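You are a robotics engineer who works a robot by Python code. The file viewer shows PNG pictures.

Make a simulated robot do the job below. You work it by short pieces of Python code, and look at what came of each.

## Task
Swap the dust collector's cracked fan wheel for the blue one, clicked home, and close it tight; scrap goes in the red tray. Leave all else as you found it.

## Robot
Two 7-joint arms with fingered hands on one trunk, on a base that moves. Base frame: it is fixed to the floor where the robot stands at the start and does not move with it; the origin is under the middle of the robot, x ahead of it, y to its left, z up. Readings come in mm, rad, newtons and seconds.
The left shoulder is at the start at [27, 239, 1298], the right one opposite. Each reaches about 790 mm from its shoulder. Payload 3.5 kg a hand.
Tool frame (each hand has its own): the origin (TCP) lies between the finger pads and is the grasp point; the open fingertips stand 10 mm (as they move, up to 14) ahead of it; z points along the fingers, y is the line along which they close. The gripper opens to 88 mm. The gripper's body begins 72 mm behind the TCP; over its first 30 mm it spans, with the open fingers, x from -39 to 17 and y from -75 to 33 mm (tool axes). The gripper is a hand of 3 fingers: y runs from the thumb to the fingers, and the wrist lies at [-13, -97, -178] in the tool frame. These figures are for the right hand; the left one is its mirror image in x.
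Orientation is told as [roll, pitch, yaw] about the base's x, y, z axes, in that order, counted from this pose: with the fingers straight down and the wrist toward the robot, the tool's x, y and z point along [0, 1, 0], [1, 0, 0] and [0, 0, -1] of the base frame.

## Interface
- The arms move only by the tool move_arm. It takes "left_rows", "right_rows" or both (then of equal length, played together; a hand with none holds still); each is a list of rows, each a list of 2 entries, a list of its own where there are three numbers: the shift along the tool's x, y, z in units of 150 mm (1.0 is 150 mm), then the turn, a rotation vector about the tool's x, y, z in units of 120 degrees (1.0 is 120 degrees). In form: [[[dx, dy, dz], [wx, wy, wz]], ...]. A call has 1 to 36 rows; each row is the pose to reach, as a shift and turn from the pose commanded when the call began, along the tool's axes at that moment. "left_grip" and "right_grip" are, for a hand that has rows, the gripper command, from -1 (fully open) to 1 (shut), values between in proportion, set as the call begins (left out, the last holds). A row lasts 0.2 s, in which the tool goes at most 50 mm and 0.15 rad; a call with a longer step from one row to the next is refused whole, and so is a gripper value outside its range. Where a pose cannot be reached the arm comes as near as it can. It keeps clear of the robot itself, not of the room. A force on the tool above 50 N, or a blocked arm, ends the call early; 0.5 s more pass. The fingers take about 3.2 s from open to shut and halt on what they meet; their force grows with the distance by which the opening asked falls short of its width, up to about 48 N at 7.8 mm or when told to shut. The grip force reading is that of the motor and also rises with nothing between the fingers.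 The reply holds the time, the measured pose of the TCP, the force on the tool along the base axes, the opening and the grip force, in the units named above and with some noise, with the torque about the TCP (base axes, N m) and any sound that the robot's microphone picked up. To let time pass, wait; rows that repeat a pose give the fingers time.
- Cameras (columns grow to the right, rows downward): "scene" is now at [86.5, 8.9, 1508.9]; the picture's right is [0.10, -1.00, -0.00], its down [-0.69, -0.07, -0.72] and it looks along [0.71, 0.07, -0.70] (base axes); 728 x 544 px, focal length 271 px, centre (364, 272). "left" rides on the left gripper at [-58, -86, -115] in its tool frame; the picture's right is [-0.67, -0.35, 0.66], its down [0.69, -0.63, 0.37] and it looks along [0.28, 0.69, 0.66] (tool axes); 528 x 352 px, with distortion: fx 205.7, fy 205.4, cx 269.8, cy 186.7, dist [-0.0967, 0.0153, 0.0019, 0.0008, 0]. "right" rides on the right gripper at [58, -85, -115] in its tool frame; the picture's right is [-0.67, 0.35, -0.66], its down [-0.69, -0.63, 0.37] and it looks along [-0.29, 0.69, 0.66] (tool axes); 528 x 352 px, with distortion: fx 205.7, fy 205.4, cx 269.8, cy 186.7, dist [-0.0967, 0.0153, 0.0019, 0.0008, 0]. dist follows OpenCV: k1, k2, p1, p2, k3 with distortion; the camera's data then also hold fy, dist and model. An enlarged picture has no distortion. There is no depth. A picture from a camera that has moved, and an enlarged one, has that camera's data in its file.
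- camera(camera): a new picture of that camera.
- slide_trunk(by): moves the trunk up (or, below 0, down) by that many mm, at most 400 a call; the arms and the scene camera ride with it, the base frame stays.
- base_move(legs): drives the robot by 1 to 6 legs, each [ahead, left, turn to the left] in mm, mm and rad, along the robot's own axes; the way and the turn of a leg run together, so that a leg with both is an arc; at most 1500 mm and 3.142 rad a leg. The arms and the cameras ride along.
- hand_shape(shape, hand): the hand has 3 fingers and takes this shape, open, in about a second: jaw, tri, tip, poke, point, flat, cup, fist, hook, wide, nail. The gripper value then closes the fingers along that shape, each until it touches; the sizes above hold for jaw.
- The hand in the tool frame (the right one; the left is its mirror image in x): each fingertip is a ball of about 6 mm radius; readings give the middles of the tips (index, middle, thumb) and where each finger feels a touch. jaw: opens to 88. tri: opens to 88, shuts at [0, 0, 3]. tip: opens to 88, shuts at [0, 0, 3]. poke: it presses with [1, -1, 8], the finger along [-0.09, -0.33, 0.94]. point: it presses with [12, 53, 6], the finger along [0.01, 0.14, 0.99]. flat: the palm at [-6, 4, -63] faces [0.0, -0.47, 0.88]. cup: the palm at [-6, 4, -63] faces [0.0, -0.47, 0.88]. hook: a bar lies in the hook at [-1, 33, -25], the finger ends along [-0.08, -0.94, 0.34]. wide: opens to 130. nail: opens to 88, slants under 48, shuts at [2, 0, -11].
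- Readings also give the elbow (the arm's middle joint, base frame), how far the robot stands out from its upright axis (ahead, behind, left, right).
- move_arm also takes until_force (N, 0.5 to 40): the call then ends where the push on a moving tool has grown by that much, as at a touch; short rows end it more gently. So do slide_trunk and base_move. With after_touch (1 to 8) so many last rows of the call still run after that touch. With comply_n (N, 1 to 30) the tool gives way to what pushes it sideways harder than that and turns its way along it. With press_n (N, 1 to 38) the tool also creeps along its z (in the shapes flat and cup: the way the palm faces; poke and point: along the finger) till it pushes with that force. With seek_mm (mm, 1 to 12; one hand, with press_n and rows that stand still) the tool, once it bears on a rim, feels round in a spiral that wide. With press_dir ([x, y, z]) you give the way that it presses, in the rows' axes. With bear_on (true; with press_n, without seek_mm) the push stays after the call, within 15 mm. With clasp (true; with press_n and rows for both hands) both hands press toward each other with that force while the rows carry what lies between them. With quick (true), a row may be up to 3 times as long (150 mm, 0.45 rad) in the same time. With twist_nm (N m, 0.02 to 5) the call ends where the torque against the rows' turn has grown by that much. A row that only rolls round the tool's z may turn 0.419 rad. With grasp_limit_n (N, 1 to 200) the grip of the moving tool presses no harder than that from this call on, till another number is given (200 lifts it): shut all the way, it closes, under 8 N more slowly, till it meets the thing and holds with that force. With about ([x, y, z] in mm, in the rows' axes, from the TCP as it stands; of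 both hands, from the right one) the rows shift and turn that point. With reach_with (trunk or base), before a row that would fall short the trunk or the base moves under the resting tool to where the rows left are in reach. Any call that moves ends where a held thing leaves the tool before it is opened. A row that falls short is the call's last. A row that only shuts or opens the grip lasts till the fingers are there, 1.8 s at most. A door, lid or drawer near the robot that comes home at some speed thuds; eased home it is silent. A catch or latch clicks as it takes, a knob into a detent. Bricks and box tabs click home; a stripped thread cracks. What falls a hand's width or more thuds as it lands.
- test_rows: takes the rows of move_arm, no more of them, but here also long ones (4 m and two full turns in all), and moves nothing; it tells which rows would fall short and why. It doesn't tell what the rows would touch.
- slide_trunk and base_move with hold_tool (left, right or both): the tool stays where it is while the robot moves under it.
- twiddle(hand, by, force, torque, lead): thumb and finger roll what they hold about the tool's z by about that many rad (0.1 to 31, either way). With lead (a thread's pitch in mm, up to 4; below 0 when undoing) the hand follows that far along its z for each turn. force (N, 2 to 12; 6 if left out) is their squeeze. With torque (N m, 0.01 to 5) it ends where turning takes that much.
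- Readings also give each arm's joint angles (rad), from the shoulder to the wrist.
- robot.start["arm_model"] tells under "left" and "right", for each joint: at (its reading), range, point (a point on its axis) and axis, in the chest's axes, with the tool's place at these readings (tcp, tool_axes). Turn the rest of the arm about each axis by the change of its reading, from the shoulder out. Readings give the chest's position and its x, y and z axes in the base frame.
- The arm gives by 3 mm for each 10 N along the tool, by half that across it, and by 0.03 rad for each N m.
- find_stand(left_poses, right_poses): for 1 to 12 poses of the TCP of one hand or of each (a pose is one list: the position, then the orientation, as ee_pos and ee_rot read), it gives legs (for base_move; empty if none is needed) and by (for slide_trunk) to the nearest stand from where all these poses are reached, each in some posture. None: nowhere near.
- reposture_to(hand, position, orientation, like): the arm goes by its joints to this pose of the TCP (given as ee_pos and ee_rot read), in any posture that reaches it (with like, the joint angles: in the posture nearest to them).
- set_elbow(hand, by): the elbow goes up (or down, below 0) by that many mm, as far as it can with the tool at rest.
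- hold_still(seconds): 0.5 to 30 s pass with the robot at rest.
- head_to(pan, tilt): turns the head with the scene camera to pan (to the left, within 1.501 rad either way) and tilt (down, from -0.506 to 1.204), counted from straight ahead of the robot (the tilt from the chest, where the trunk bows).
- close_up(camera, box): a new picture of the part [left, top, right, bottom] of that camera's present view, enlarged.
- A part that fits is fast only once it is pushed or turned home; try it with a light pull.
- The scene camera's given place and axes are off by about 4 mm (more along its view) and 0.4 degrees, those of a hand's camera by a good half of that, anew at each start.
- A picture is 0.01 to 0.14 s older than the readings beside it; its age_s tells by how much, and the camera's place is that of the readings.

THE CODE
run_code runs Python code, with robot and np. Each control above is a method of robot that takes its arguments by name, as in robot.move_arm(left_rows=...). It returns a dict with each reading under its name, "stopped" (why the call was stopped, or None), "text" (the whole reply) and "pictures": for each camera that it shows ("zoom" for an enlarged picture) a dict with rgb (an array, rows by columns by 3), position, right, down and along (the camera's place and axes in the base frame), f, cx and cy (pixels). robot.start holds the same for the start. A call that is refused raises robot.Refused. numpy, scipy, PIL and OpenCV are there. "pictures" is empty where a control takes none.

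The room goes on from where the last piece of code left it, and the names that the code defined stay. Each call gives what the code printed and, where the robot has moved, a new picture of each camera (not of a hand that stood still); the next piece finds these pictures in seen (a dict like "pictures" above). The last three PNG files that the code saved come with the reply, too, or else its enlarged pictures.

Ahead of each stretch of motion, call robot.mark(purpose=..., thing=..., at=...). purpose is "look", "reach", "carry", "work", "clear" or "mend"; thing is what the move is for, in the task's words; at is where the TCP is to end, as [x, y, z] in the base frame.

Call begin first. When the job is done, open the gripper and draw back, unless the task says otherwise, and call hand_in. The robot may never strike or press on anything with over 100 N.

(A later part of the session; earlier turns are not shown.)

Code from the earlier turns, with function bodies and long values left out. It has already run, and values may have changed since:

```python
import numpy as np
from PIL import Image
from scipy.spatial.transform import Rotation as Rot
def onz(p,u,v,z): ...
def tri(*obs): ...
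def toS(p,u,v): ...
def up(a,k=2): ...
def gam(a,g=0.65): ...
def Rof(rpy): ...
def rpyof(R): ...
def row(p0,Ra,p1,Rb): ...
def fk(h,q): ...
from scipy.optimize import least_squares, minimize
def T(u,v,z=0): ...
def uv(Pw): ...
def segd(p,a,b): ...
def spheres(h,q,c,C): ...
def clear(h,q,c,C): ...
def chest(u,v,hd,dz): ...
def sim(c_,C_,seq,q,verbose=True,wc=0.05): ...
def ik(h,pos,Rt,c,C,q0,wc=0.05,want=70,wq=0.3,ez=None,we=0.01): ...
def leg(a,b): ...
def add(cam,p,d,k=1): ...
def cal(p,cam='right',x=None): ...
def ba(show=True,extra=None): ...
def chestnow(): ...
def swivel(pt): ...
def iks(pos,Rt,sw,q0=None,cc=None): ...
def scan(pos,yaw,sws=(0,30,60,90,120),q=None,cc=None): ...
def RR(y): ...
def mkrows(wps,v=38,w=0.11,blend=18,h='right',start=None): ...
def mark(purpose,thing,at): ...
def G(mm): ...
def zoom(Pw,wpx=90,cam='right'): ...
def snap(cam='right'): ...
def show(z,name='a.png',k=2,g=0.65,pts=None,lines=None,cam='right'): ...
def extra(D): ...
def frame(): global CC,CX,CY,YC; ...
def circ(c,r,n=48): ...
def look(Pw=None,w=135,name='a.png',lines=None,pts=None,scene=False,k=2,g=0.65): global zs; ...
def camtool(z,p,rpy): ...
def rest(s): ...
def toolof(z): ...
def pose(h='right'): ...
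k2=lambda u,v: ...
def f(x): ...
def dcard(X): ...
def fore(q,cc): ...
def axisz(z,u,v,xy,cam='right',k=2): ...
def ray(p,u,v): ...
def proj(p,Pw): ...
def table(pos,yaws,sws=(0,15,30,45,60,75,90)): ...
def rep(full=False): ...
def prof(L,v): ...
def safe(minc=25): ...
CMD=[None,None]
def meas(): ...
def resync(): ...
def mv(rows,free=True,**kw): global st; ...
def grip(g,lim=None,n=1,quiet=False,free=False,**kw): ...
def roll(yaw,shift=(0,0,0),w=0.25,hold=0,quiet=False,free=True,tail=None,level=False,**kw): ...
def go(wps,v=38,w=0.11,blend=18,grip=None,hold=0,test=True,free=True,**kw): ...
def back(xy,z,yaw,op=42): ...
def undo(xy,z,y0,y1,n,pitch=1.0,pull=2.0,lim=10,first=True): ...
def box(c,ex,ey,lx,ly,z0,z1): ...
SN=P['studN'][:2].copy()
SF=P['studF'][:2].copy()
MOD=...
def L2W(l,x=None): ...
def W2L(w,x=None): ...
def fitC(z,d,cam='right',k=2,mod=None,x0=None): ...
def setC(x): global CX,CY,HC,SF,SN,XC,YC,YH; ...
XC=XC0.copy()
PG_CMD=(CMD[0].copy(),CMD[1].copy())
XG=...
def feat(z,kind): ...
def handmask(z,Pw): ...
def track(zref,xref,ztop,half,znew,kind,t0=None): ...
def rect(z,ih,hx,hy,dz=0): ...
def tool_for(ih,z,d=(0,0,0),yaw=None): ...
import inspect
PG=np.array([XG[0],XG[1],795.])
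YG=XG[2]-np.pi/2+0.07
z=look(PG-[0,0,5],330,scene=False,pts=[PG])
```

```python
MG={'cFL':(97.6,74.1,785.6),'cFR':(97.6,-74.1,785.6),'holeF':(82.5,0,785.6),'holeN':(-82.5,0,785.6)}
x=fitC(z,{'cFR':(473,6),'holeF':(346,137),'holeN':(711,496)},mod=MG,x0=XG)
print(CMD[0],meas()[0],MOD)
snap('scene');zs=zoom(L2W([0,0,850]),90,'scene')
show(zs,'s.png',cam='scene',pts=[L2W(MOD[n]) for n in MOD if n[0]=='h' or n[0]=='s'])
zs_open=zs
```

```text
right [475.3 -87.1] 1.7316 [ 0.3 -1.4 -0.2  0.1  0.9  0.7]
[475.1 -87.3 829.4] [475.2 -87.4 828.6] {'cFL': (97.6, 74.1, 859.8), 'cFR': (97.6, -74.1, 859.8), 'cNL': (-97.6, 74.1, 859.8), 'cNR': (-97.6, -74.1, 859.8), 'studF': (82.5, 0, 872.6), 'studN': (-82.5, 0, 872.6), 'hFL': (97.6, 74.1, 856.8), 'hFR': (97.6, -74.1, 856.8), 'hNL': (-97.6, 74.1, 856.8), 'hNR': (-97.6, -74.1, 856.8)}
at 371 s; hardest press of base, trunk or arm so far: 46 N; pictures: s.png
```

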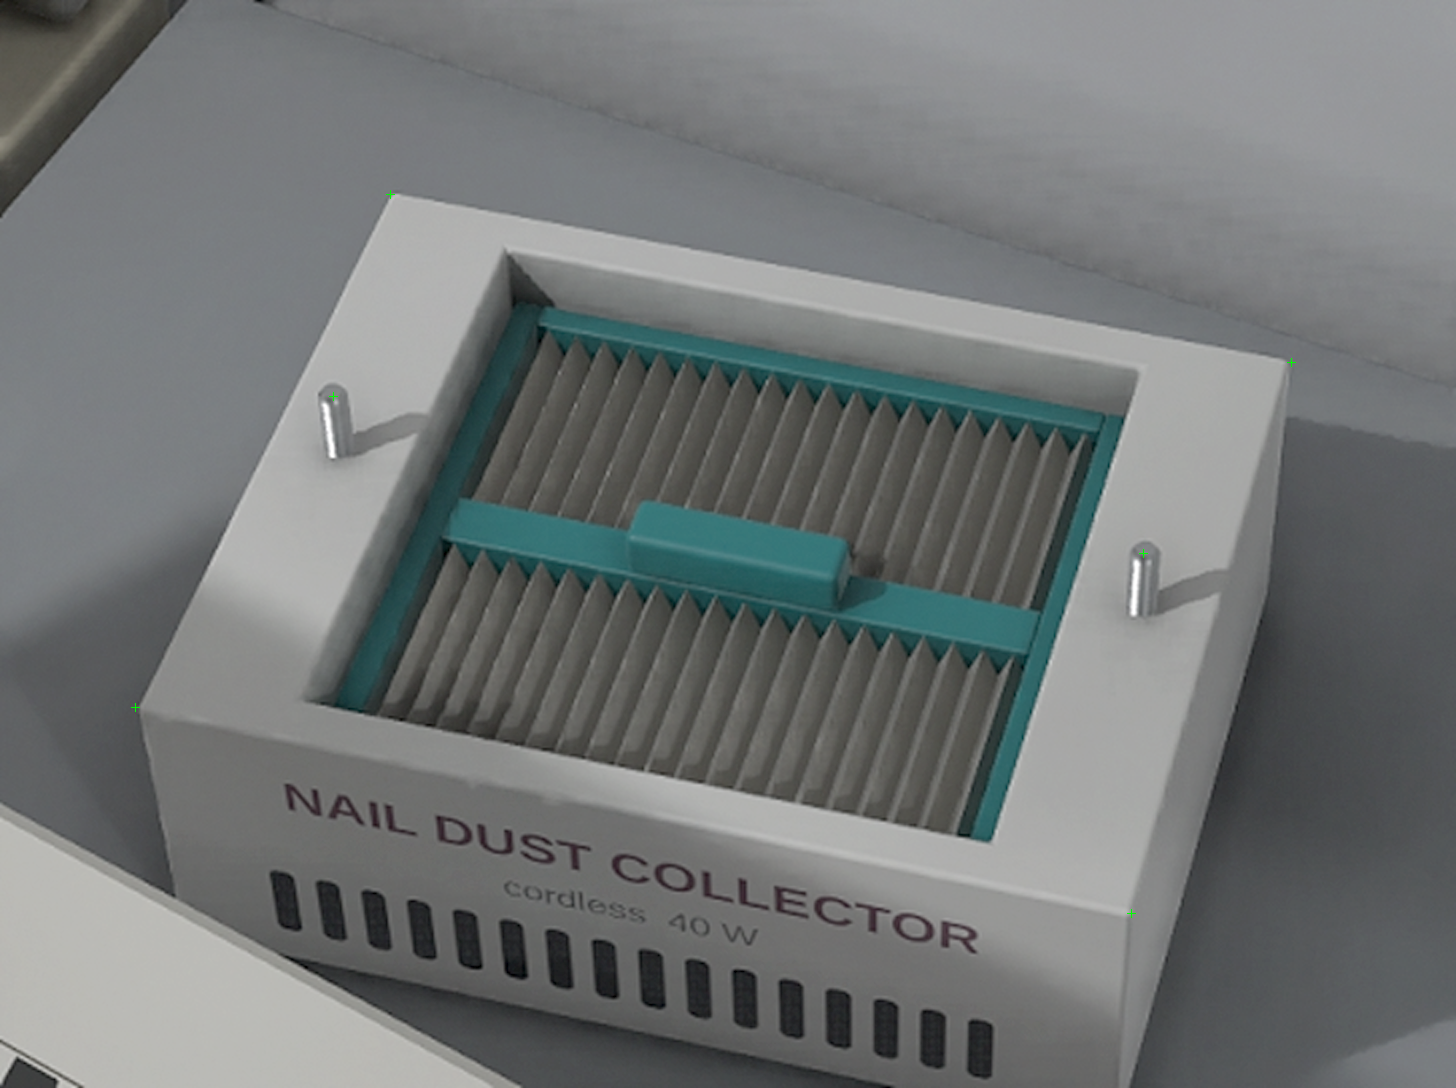

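```python
PG=np.array([475.2,-87.1,794.3])
go([(PG,YG)],v=18,until_force=4);safe()
grip(1,lim=14,n=2);safe()
rep(True)
zGref=look(PG-[0,0,5],420,scene=False)
```

```text
t 372.6 stop None pos [473.6 -87.4 794.9] rot [-0.004, -0.007, 0.232] F [-0.4, -0.8, 2.5] T [0.01, -0.06, -0.01] gap 36.3 gf 0.0 sw 84 clear [315. 112.] tips [[4.9, 23.8, 3.4], [-9.6, 24.1, 2.7], [-0.5, -24.0, 1.8]]
   > right_touch: [[8.2, 25.6, 10.0], -, -]
t 375.1 stop None pos [473.5 -87.4 794.7] rot [-0.005, -0.005, 0.232] F [-0.5, 0.0, 1.6] T [-0.03, 0.0, 0.01] gap 8.7 gf 14.2 sw 84 clear [315. 112.] tips [[4.3, 8.1, 2.1], [-8.5, 6.4, 3.0], [0.2, -9.5, 2.5]]
   > right_mean force: [-0.32, 0.01, 1.73]
   > right_touch: [[4.7, 4.1, 1.7], [-9.3, 2.9, 3.0], [-0.6, -6.1, 1.6]]
t 375.1 stop None pos [473.5 -87.4 794.7] rot [-0.005, -0.005, 0.232] F [-0.5, 0.0, 1.6] T [-0.03, 0.0, 0.01] gap 8.7 gf 14.2 sw 84 clear [315. 112.] tips [[4.3, 8.1, 2.1], [-8.5, 6.4, 3.0], [0.2, -9.5, 2.5]]
   q [-0.66, 0.7, 0.57, 1.01, 2.24, -1.35, -1.47] elbow [ -15.6  126.6 1118.8] uv [ 86.6 351.5 794.7] chest z 1292.5
   > right_mean force: [-0.32, 0.01, 1.73]
   > right_touch: [[4.7, 4.1, 1.7], [-9.3, 2.9, 3.0], [-0.6, -6.1, 1.6]]
at 375 s; hardest press of base, trunk or arm so far: 46 N; pictures: scene, right, a.png
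```

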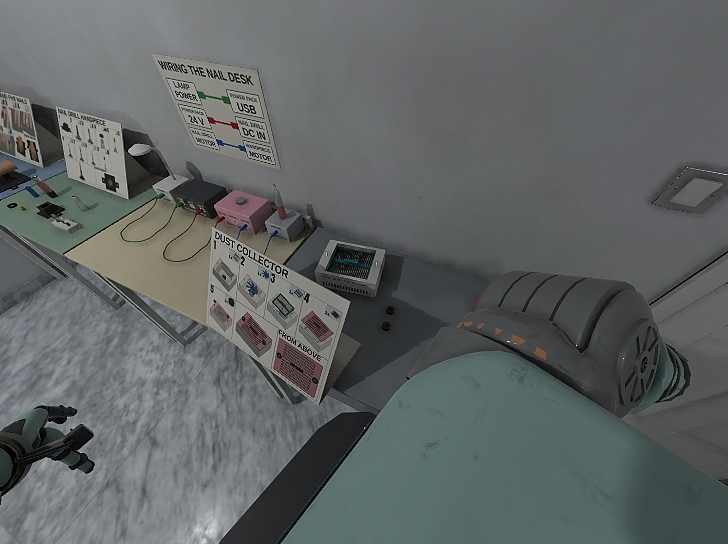

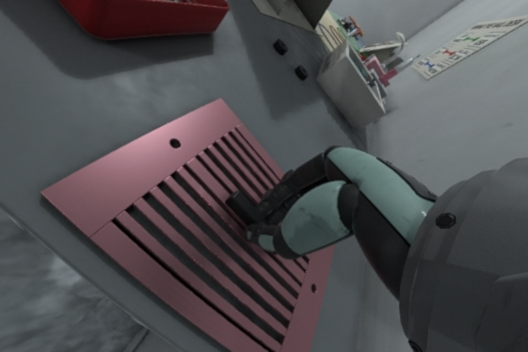

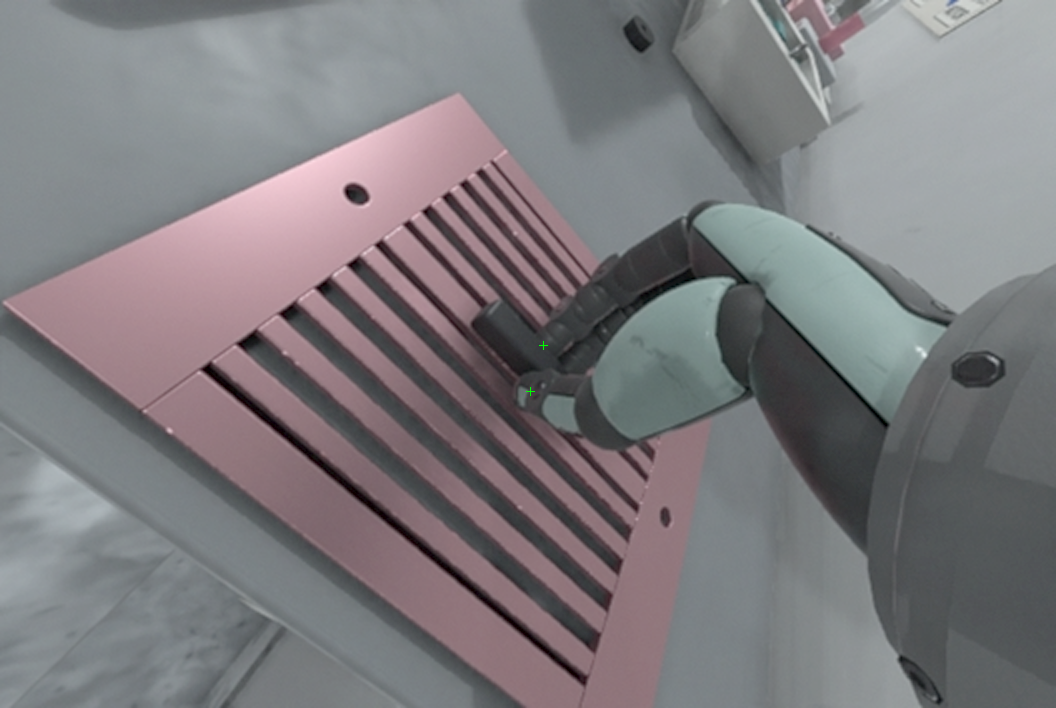

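```python
xGref=fitC(zGref,{'cFR':(459,94),'cFL':(3,302),'holeF':(356.5,194),'holeN':(666,517)},mod=MG,x0=XG)
p0_,R0_=toolof(zGref);Rr=Rot.from_euler('z',xGref[2]).as_matrix()
IH=(R0_.T@Rr,R0_.T@(np.r_[xGref[:2],785.6]-p0_));print(IH[1])
pt_,Rt_=tool_for(IH,892);print(pt_,rpyof(Rt_).round(3).tolist())
mark('carry','grille',tool_for(IH,859.8)[0])
go([(CMD[0]+[0,0,45],None),(T(135,350,880),0.15),(T(330,348,912),-0.6),(pt_+[-40,-7,8],Rt_),(pt_,Rt_)],v=32,w=0.09);safe()
rep(True)
z=look(L2W([0,0,880]),420,scene=True)
IH=track(zGref,xGref,785.6,(97.6,74.1),z,'pink')
```

```text
right [473.  -87.8] 1.7302 [-1.2 -1.   0.4 -0.5  0.1  1.4 -0.5  0.5]
[-0.2 -0.6  9.1]
[945.  -10.9 901.1] [-0.005, -0.005, -1.161]
t 379.7 stop None pos [944.8 -10.5 900. ] rot [-0.009, -0.005, -1.159] F [-0.1, 0.2, -2.2] T [0.03, -0.04, -0.02] gap 7.9 gf 14.2 sw 30 clear [ 80. 111.] tips [[5.7, 7.4, 1.9], [-9.6, 7.2, 2.5], [-1.5, -10.2, 1.5]]
   > right_touch: [[5.1, 4.0, 1.4], [-9.9, 4.4, 3.3], [-2.1, -6.8, 1.8]]
t 379.7 stop None pos [944.8 -10.5 900. ] rot [-0.009, -0.005, -1.159] F [-0.1, 0.2, -2.2] T [0.03, -0.04, -0.02] gap 7.9 gf 14.2 sw 30 clear [ 80. 111.] tips [[5.7, 7.4, 1.9], [-9.6, 7.2, 2.5], [-1.5, -10.2, 1.5]]
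   q [0.28, 0.5, 0.09, 1.48, 0.45, -1.7, 1.48] elbow [ 264.7  153.3 1044.4] uv [564.1 353.6 900. ] chest z 1290.1
   > right_touch: [[5.1, 4.0, 1.4], [-9.9, 4.4, 3.3], [-2.1, -6.8, 1.8]]
rms 0.164 world [943.1 -10.1 890.5] [0.005, 0.046, 0.399] in tool [-1.3 -1.1  9.5]
at 380 s; hardest press of base, trunk or arm so far: 46 N; pictures: scene, right, a.png, s.png
```

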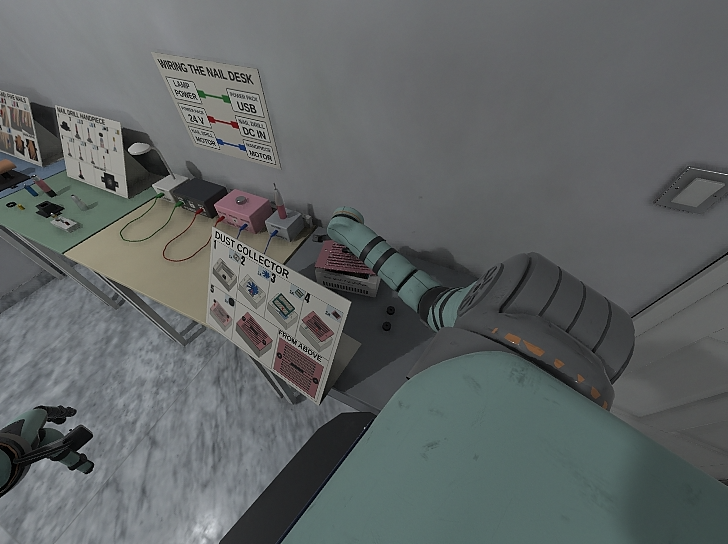

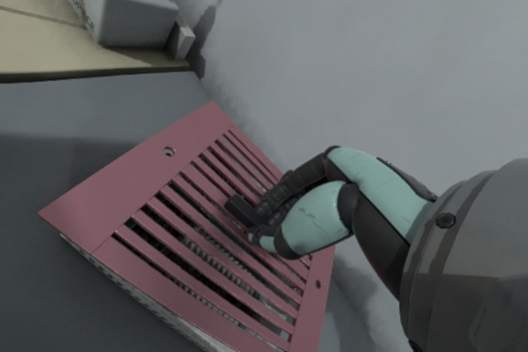

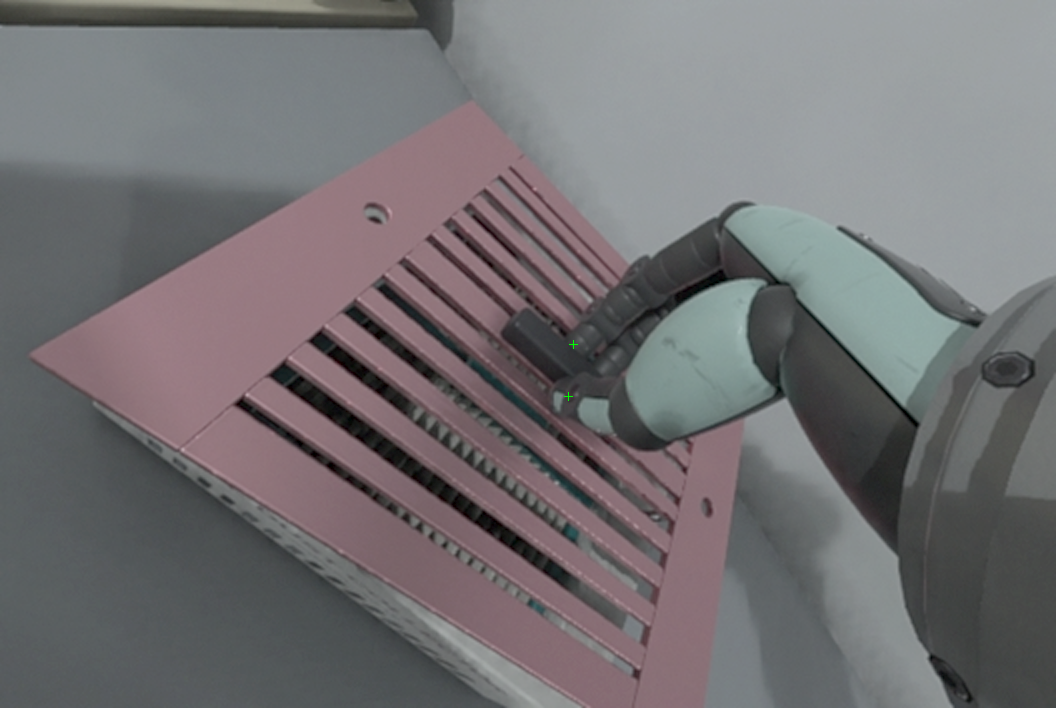

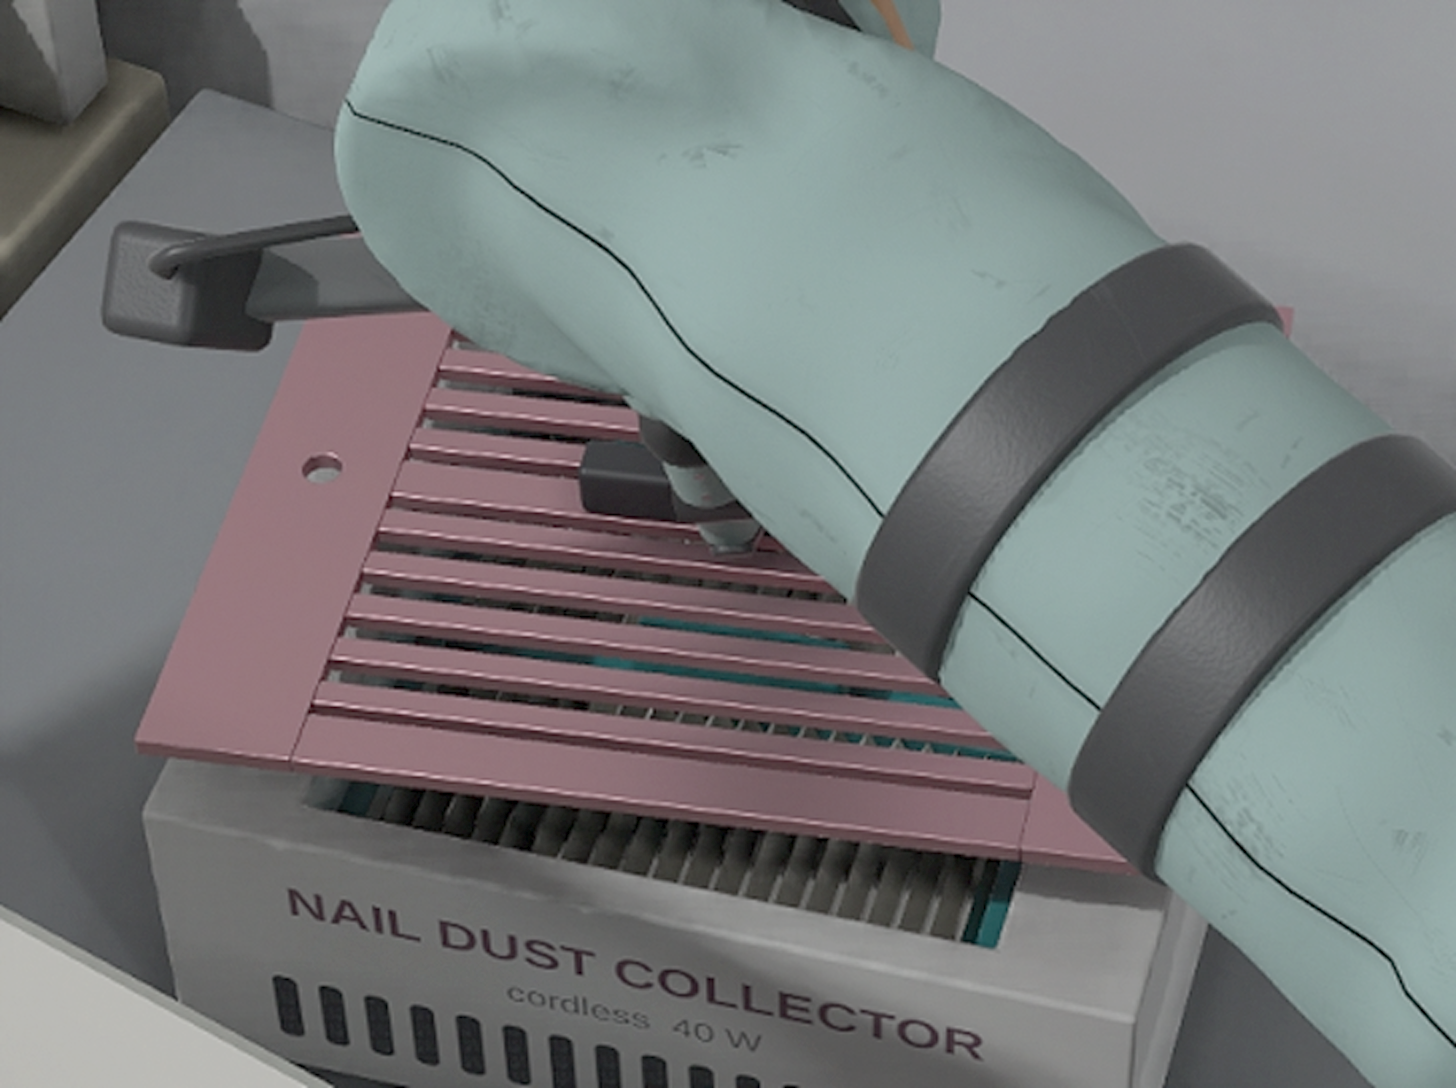

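```python
MG0={'cFL':(97.6,74.1,0),'cFR':(97.6,-74.1,0),'cNR':(-97.6,-74.1,0),'cNL':(-97.6,74.1,0),'holeF':(82.5,0,0),'holeN':(-82.5,0,0)}
def fit6(obs,x0,k=2):
    def f(x):
        R=Rot.from_euler('xyz',x[3:]).as_matrix()
        return np.concatenate([(proj(cal(z_,cam),R@np.array(MG0[n])+x[:3])[0]+0.5)*k-0.5-np.array(u) for z_,cam,d in obs for n,u in d.items()])
    s=least_squares(f,x0,x_scale=[1,1,1,.01,.01,.01]);print(s.x[:3],s.x[3:].round(4).tolist(),s.fun);return s.x
oH=(z,'right',{'cFR':(473,100),'cFL':(29,354),'holeF':(377,213),'holeN':(707,507)})
oS=(zs,'scene',{'cFL':(136,741),'holeF':(322,467.5),'cNR':(1294,309)})
x0=[943,-10,890,0,0.04,0.4]
fit6([oH],x0);fit6([oH,oS],x0)
fitC(zs,{'hFL':(143,812),'hNL':(1133,1014)},cam='scene')
fitC(zs_open,{'hFL':(139,708),'hNL':(1130,913),'hFR':(391,195),'hNR':(1290,362),'studF':(333,395),'studN':(1145,553)},cam='scene')
print(XC,XC[2])
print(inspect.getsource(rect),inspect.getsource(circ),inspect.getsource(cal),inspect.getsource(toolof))
show(z,'a.png',lines=rect(z,IH,97.6,74.1) if isinstance(rect(z,IH,97.6,74.1),list) else [rect(z,IH,97.6,74.1)])
```

```text
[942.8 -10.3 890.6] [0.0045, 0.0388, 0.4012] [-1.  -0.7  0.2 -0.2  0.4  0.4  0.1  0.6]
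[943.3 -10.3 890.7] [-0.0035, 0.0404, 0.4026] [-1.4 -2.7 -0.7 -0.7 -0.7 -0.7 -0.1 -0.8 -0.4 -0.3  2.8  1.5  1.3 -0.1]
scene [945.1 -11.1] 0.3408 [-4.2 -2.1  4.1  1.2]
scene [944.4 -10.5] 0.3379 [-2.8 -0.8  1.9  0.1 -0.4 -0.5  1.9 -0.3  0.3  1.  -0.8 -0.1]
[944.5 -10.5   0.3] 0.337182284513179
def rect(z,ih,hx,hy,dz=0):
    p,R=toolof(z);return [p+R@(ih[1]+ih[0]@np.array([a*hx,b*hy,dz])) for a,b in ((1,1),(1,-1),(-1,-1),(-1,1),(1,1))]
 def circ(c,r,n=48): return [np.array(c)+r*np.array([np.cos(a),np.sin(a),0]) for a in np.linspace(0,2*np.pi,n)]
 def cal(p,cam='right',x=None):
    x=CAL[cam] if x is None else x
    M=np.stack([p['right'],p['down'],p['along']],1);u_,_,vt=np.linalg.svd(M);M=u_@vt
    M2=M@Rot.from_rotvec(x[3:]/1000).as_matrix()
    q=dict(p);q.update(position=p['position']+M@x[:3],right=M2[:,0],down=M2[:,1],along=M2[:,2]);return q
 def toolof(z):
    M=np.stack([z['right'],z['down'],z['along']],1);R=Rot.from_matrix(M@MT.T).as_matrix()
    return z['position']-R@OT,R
at 380 s; hardest press of base, trunk or arm so far: 46 N; pictures: a.png
```

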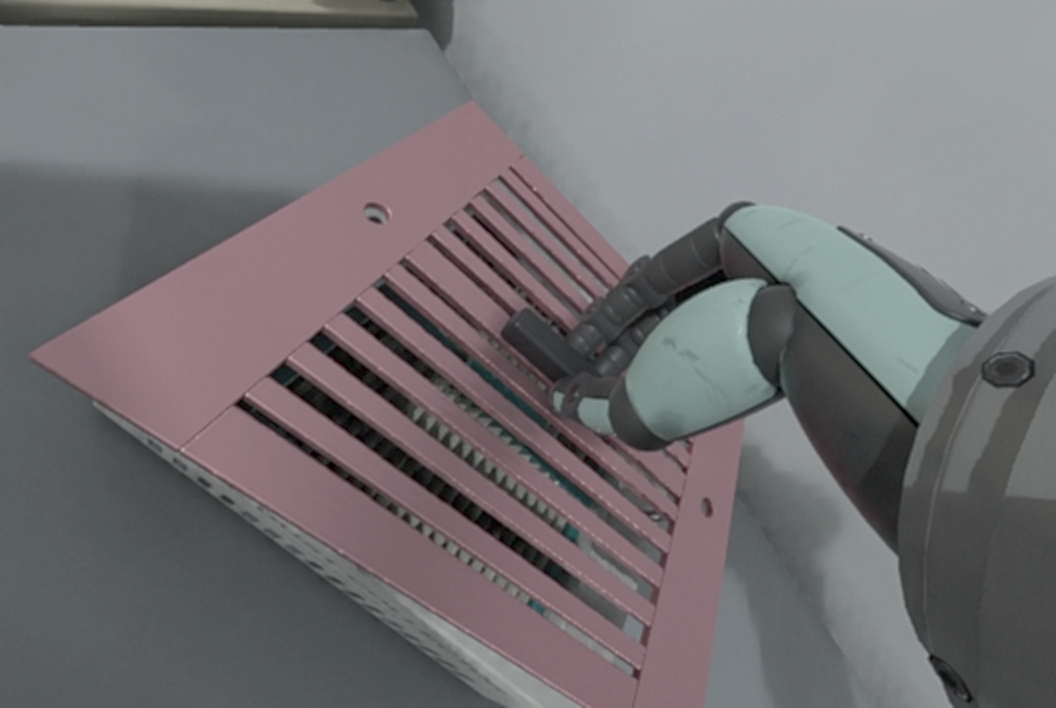

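```python
def ihof(x,z_):
    p,R=toolof(z_);return R.T@Rot.from_euler('xyz',x[3:]).as_matrix(),R.T@(x[:3]-p)
xg=fit6([oH,oS],x0);IH=ihof(xg,z)
pt_,Rt_=tool_for(IH,878.5);print(pt_,rpyof(Rt_).round(3).tolist(),CMD[0],toolof(z)[0],rpyof(CMD[1]).round(3).tolist(),rpyof(toolof(z)[1]).round(3).tolist())
go([(pt_,Rt_)],v=8,w=0.04,until_force=3);safe()
z=look(L2W([0,0,870]),420,scene=True)
IH2=track(zGref,xGref,785.6,(97.6,74.1),z,'pink',t0=IH)
zf=zoom(np.r_[SF,875],88);zn=zoom(np.r_[SN,875],88)
Image.fromarray(np.hstack([gam(up(zf['rgb'],2),0.65)[:,200:856],gam(up(zn['rgb'],2),0.65)[:,200:856]])).save('b.png')
```

```text
[943.3 -10.3 890.7] [-0.0035, 0.0404, 0.4026] [-1.4 -2.7 -0.7 -0.7 -0.7 -0.7 -0.1 -0.8 -0.4 -0.3  2.8  1.5  1.3 -0.1]
[945.6 -11.  887.8] [0.031, -0.002, -1.225] [945.  -10.9 900.6] [944.8 -10.5 900. ] [-0.006, -0.005, -1.16] [-0.009, -0.005, -1.159]
t 380.8 stop None pos [946.8 -11.1 887.3] rot [0.028, -0.002, -1.227] F [-0.3, 0.0, -1.1] T [0.01, 0.01, -0.02] gap 8.6 gf 14.0 sw 30 clear [ 76. 112.] tips [[5.7, 7.4, 1.9], [-9.6, 7.2, 2.5], [-1.2, -9.9, 2.3]]
   > right_touch: [[4.9, 3.6, 3.1], [-10.0, 3.3, 3.0], [-1.6, -6.0, 1.8]]
rms 0.121 world [945.8 -10.5 877.7] [0.019, 0.013, 0.328] in tool [-1.1 -0.9  9.6]
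at 381 s; hardest press of base, trunk or arm so far: 46 N; pictures: scene, right, a.png, s.png, b.png
```

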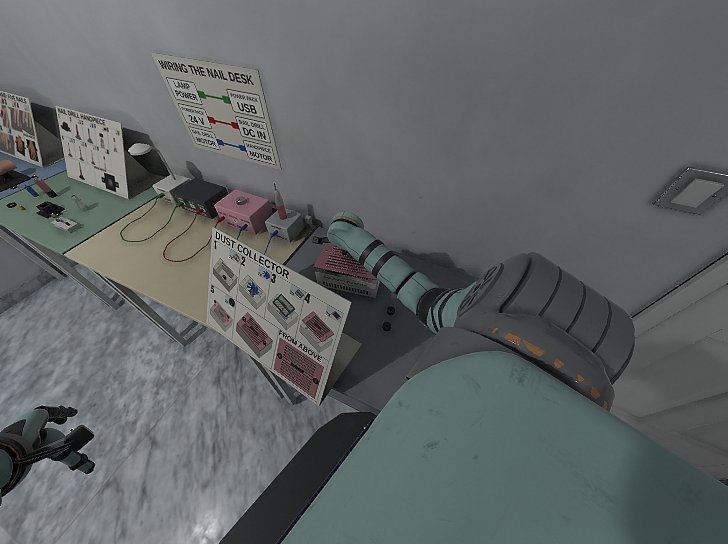

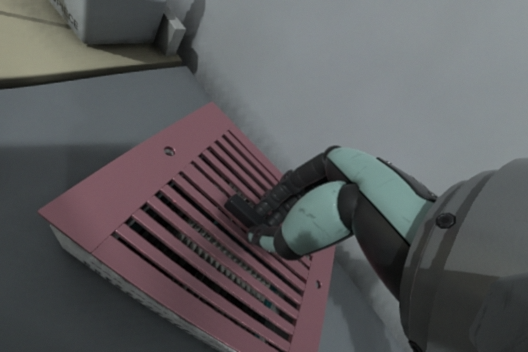

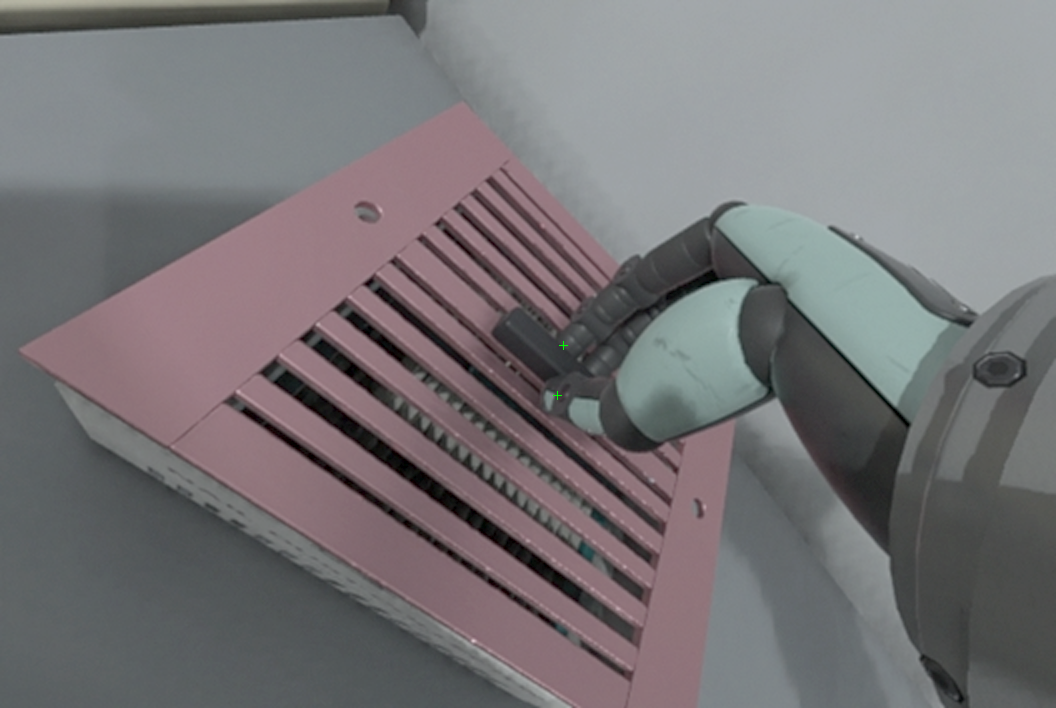

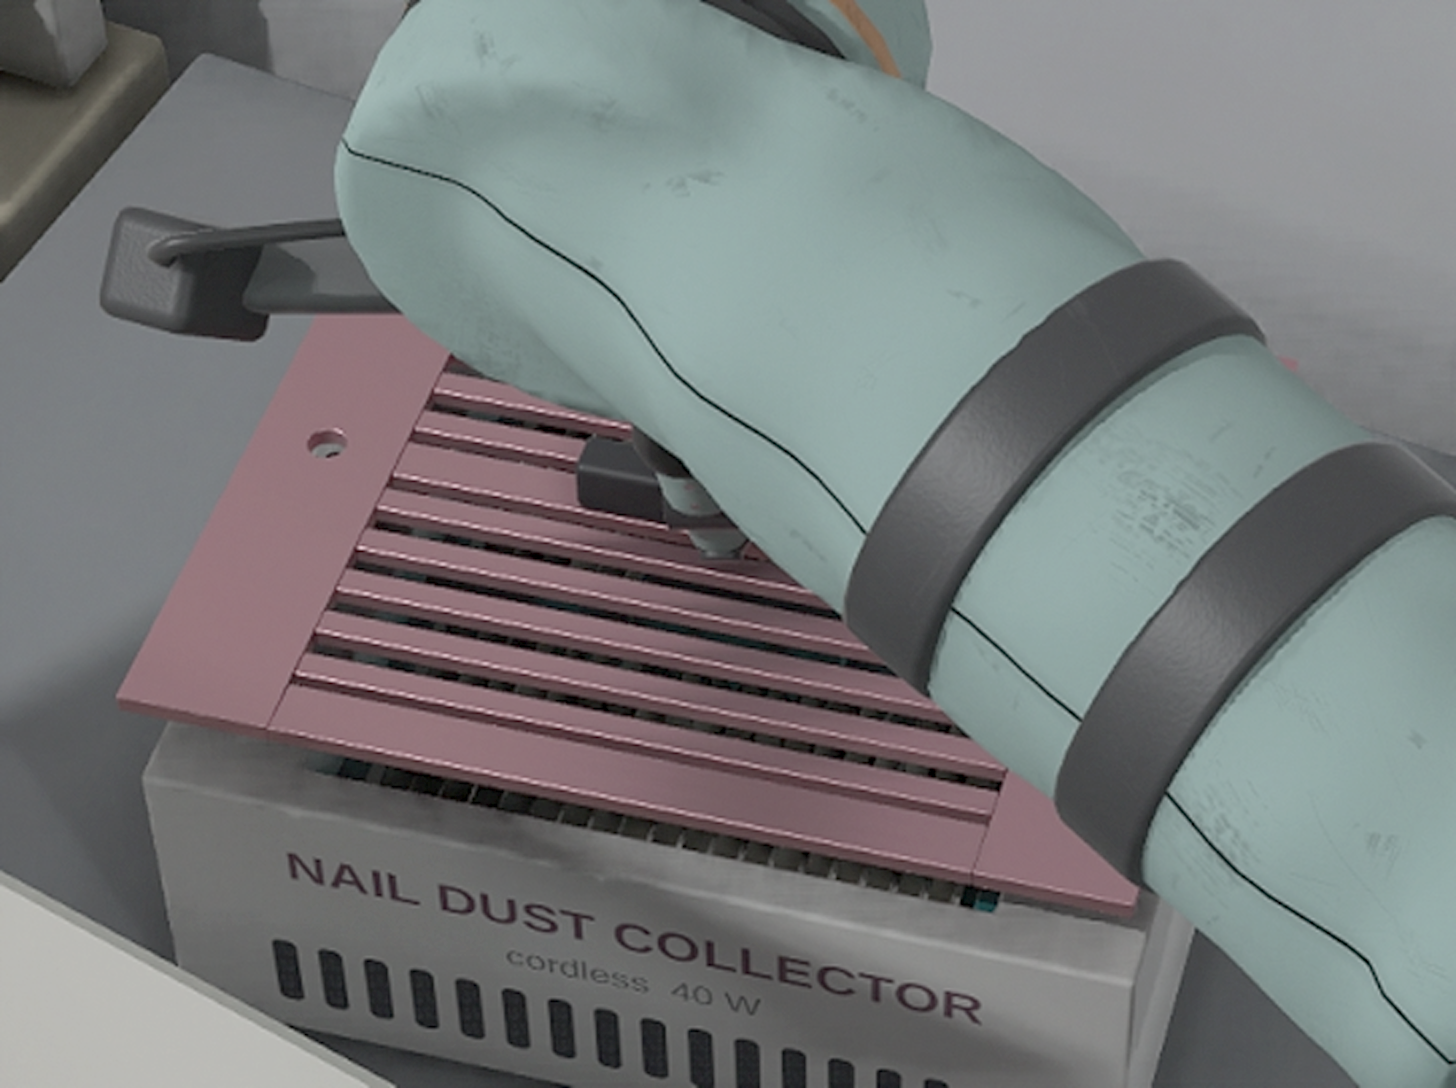

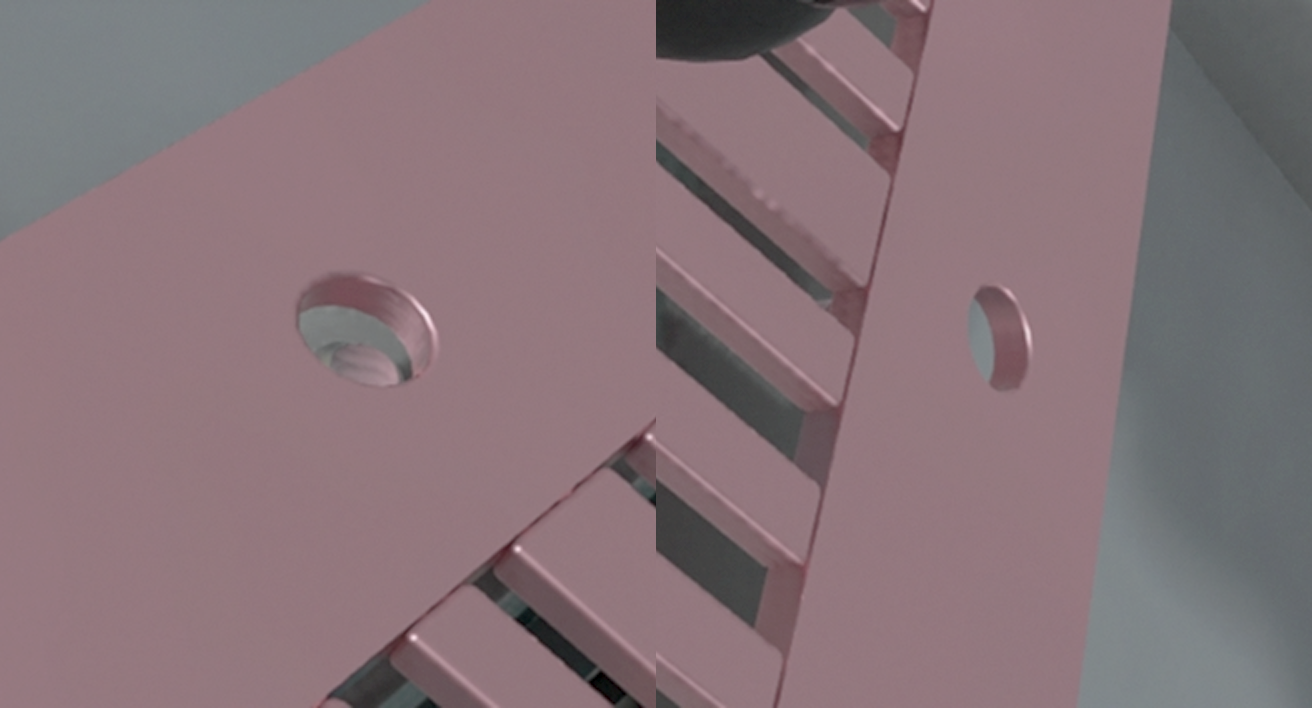

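```python
oH=(z,'right',{'cFR':(464,101),'cFL':(19,350)})
oF=(zf,'right',{'holeF':(367+200,329)});oN=(zn,'right',{'holeN':(1001-656+200,338)})
oS=(zs,'scene',{'cFL':(117,697),'holeF':(327,443),'cNR':(1298,361),'cNL':(1135,906)})
xg=fit6([oH,oF,oN],x0);xg=fit6([oS],xg);xg=fit6([oH,oF,oN,oS],xg)
fitC(zs,{'hFL':(142,775),'hNL':(1130,980)},cam='scene')
Rg=Rot.from_euler('xyz',xg[3:]).as_matrix()
print('holes in housing frame',W2L(Rg@np.array(MG0['holeF'])+xg[:3]),W2L(Rg@np.array(MG0['holeN'])+xg[:3]))
show(zf,'b.png',lines=[circ(np.r_[SF,872.6],2.5),circ(np.r_[SF,870.6],2.5),circ(Rg@np.array(MG0['holeF'])+xg[:3],3.5),circ(Rg@np.array(MG0['holeF'])+xg[:3]-[0,0,3],3.5)])
```

```text
[945.6 -10.5 878.1] [0.0114, 0.0053, 0.3293] [-1.1 -1.8 -0.1 -1.   0.2  0.6  0.   0. ]
[945.2  -9.8 878.6] [0.0178, 0.0001, 0.3367] [-0.5 -0.6  0.6  0.7 -0.3 -0.4  0.2  0.4]
[945.5 -10.5 878.1] [0.0137, 0.003, 0.3314] [-1.5 -1.9 -1.2  0.2 -0.4  1.5 -0.4 -0.5  0.5 -2.4  2.7 -1.1  1.5 -1.5
 -2.2  0.4]
scene [945. -11.] 0.3366 [-4.3 -2.1  4.1  1.2]
holes in housing frame [ 83.4  -0.8 877.9] [-81.6   0.1 878.4]
at 381 s; hardest press of base, trunk or arm so far: 46 N; pictures: b.png
```

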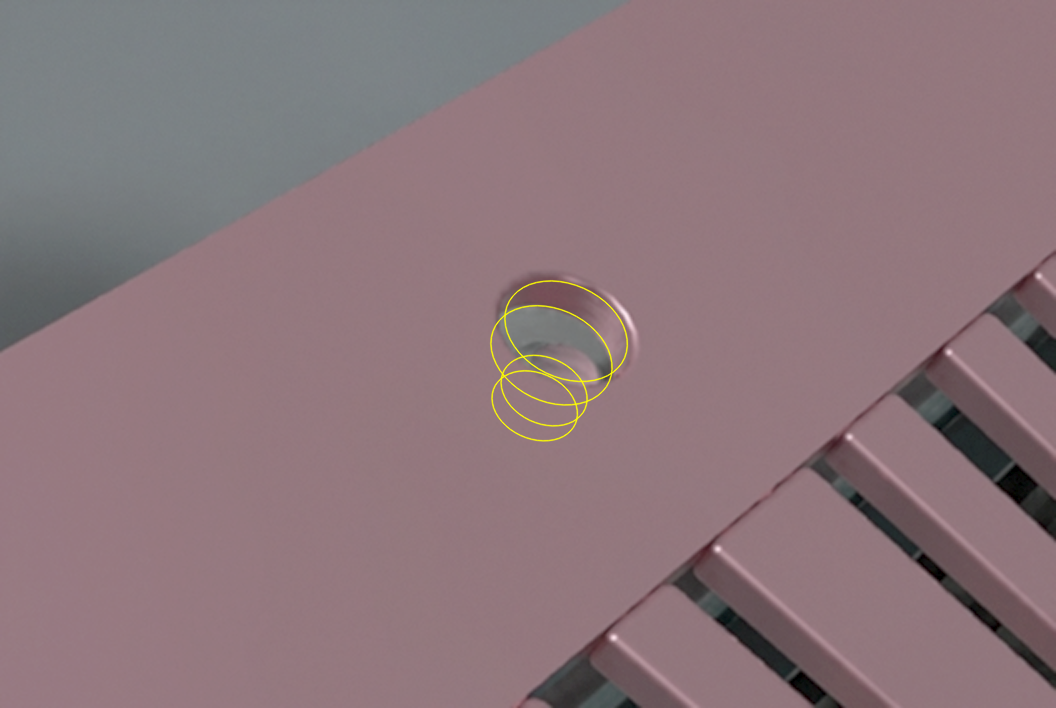

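```python
go([(CMD[0]-0.5*CX+0.1*CY+[0,0,-2],None),(CMD[0]-0.6*CX+0.1*CY+[0,0,-8],None)],v=2.5,blend=1,until_force=3,free=False);
z=look(L2W([0,0,870]),420,scene=True)
zf=zoom(np.r_[SF,872],88);zn=zoom(np.r_[SN,872],88)
Image.fromarray(np.hstack([gam(up(zf['rgb'],2),0.65)[:,200:856],gam(up(zn['rgb'],2),0.65)[:,200:856]])).save('b.png')
```

```text
t 382.2 stop None pos [946.8 -10.5 879.2] rot [0.029, -0.003, -1.226] F [0.2, -0.2, -2.1] T [-0.01, 0.05, -0.03] gap 7.8 gf 14.3 sw 30 clear [ 76. 111.] tips [[5.7, 7.4, 1.9], [-9.6, 7.2, 2.5], [-1.2, -9.9, 2.3]]
   > right_touch: [[4.6, 4.0, 1.7], [-10.5, 3.8, 3.1], [-1.6, -5.9, 1.6]]
at 382 s; hardest press of base, trunk or arm so far: 46 N; pictures: scene, right, a.png, s.png, b.png
```

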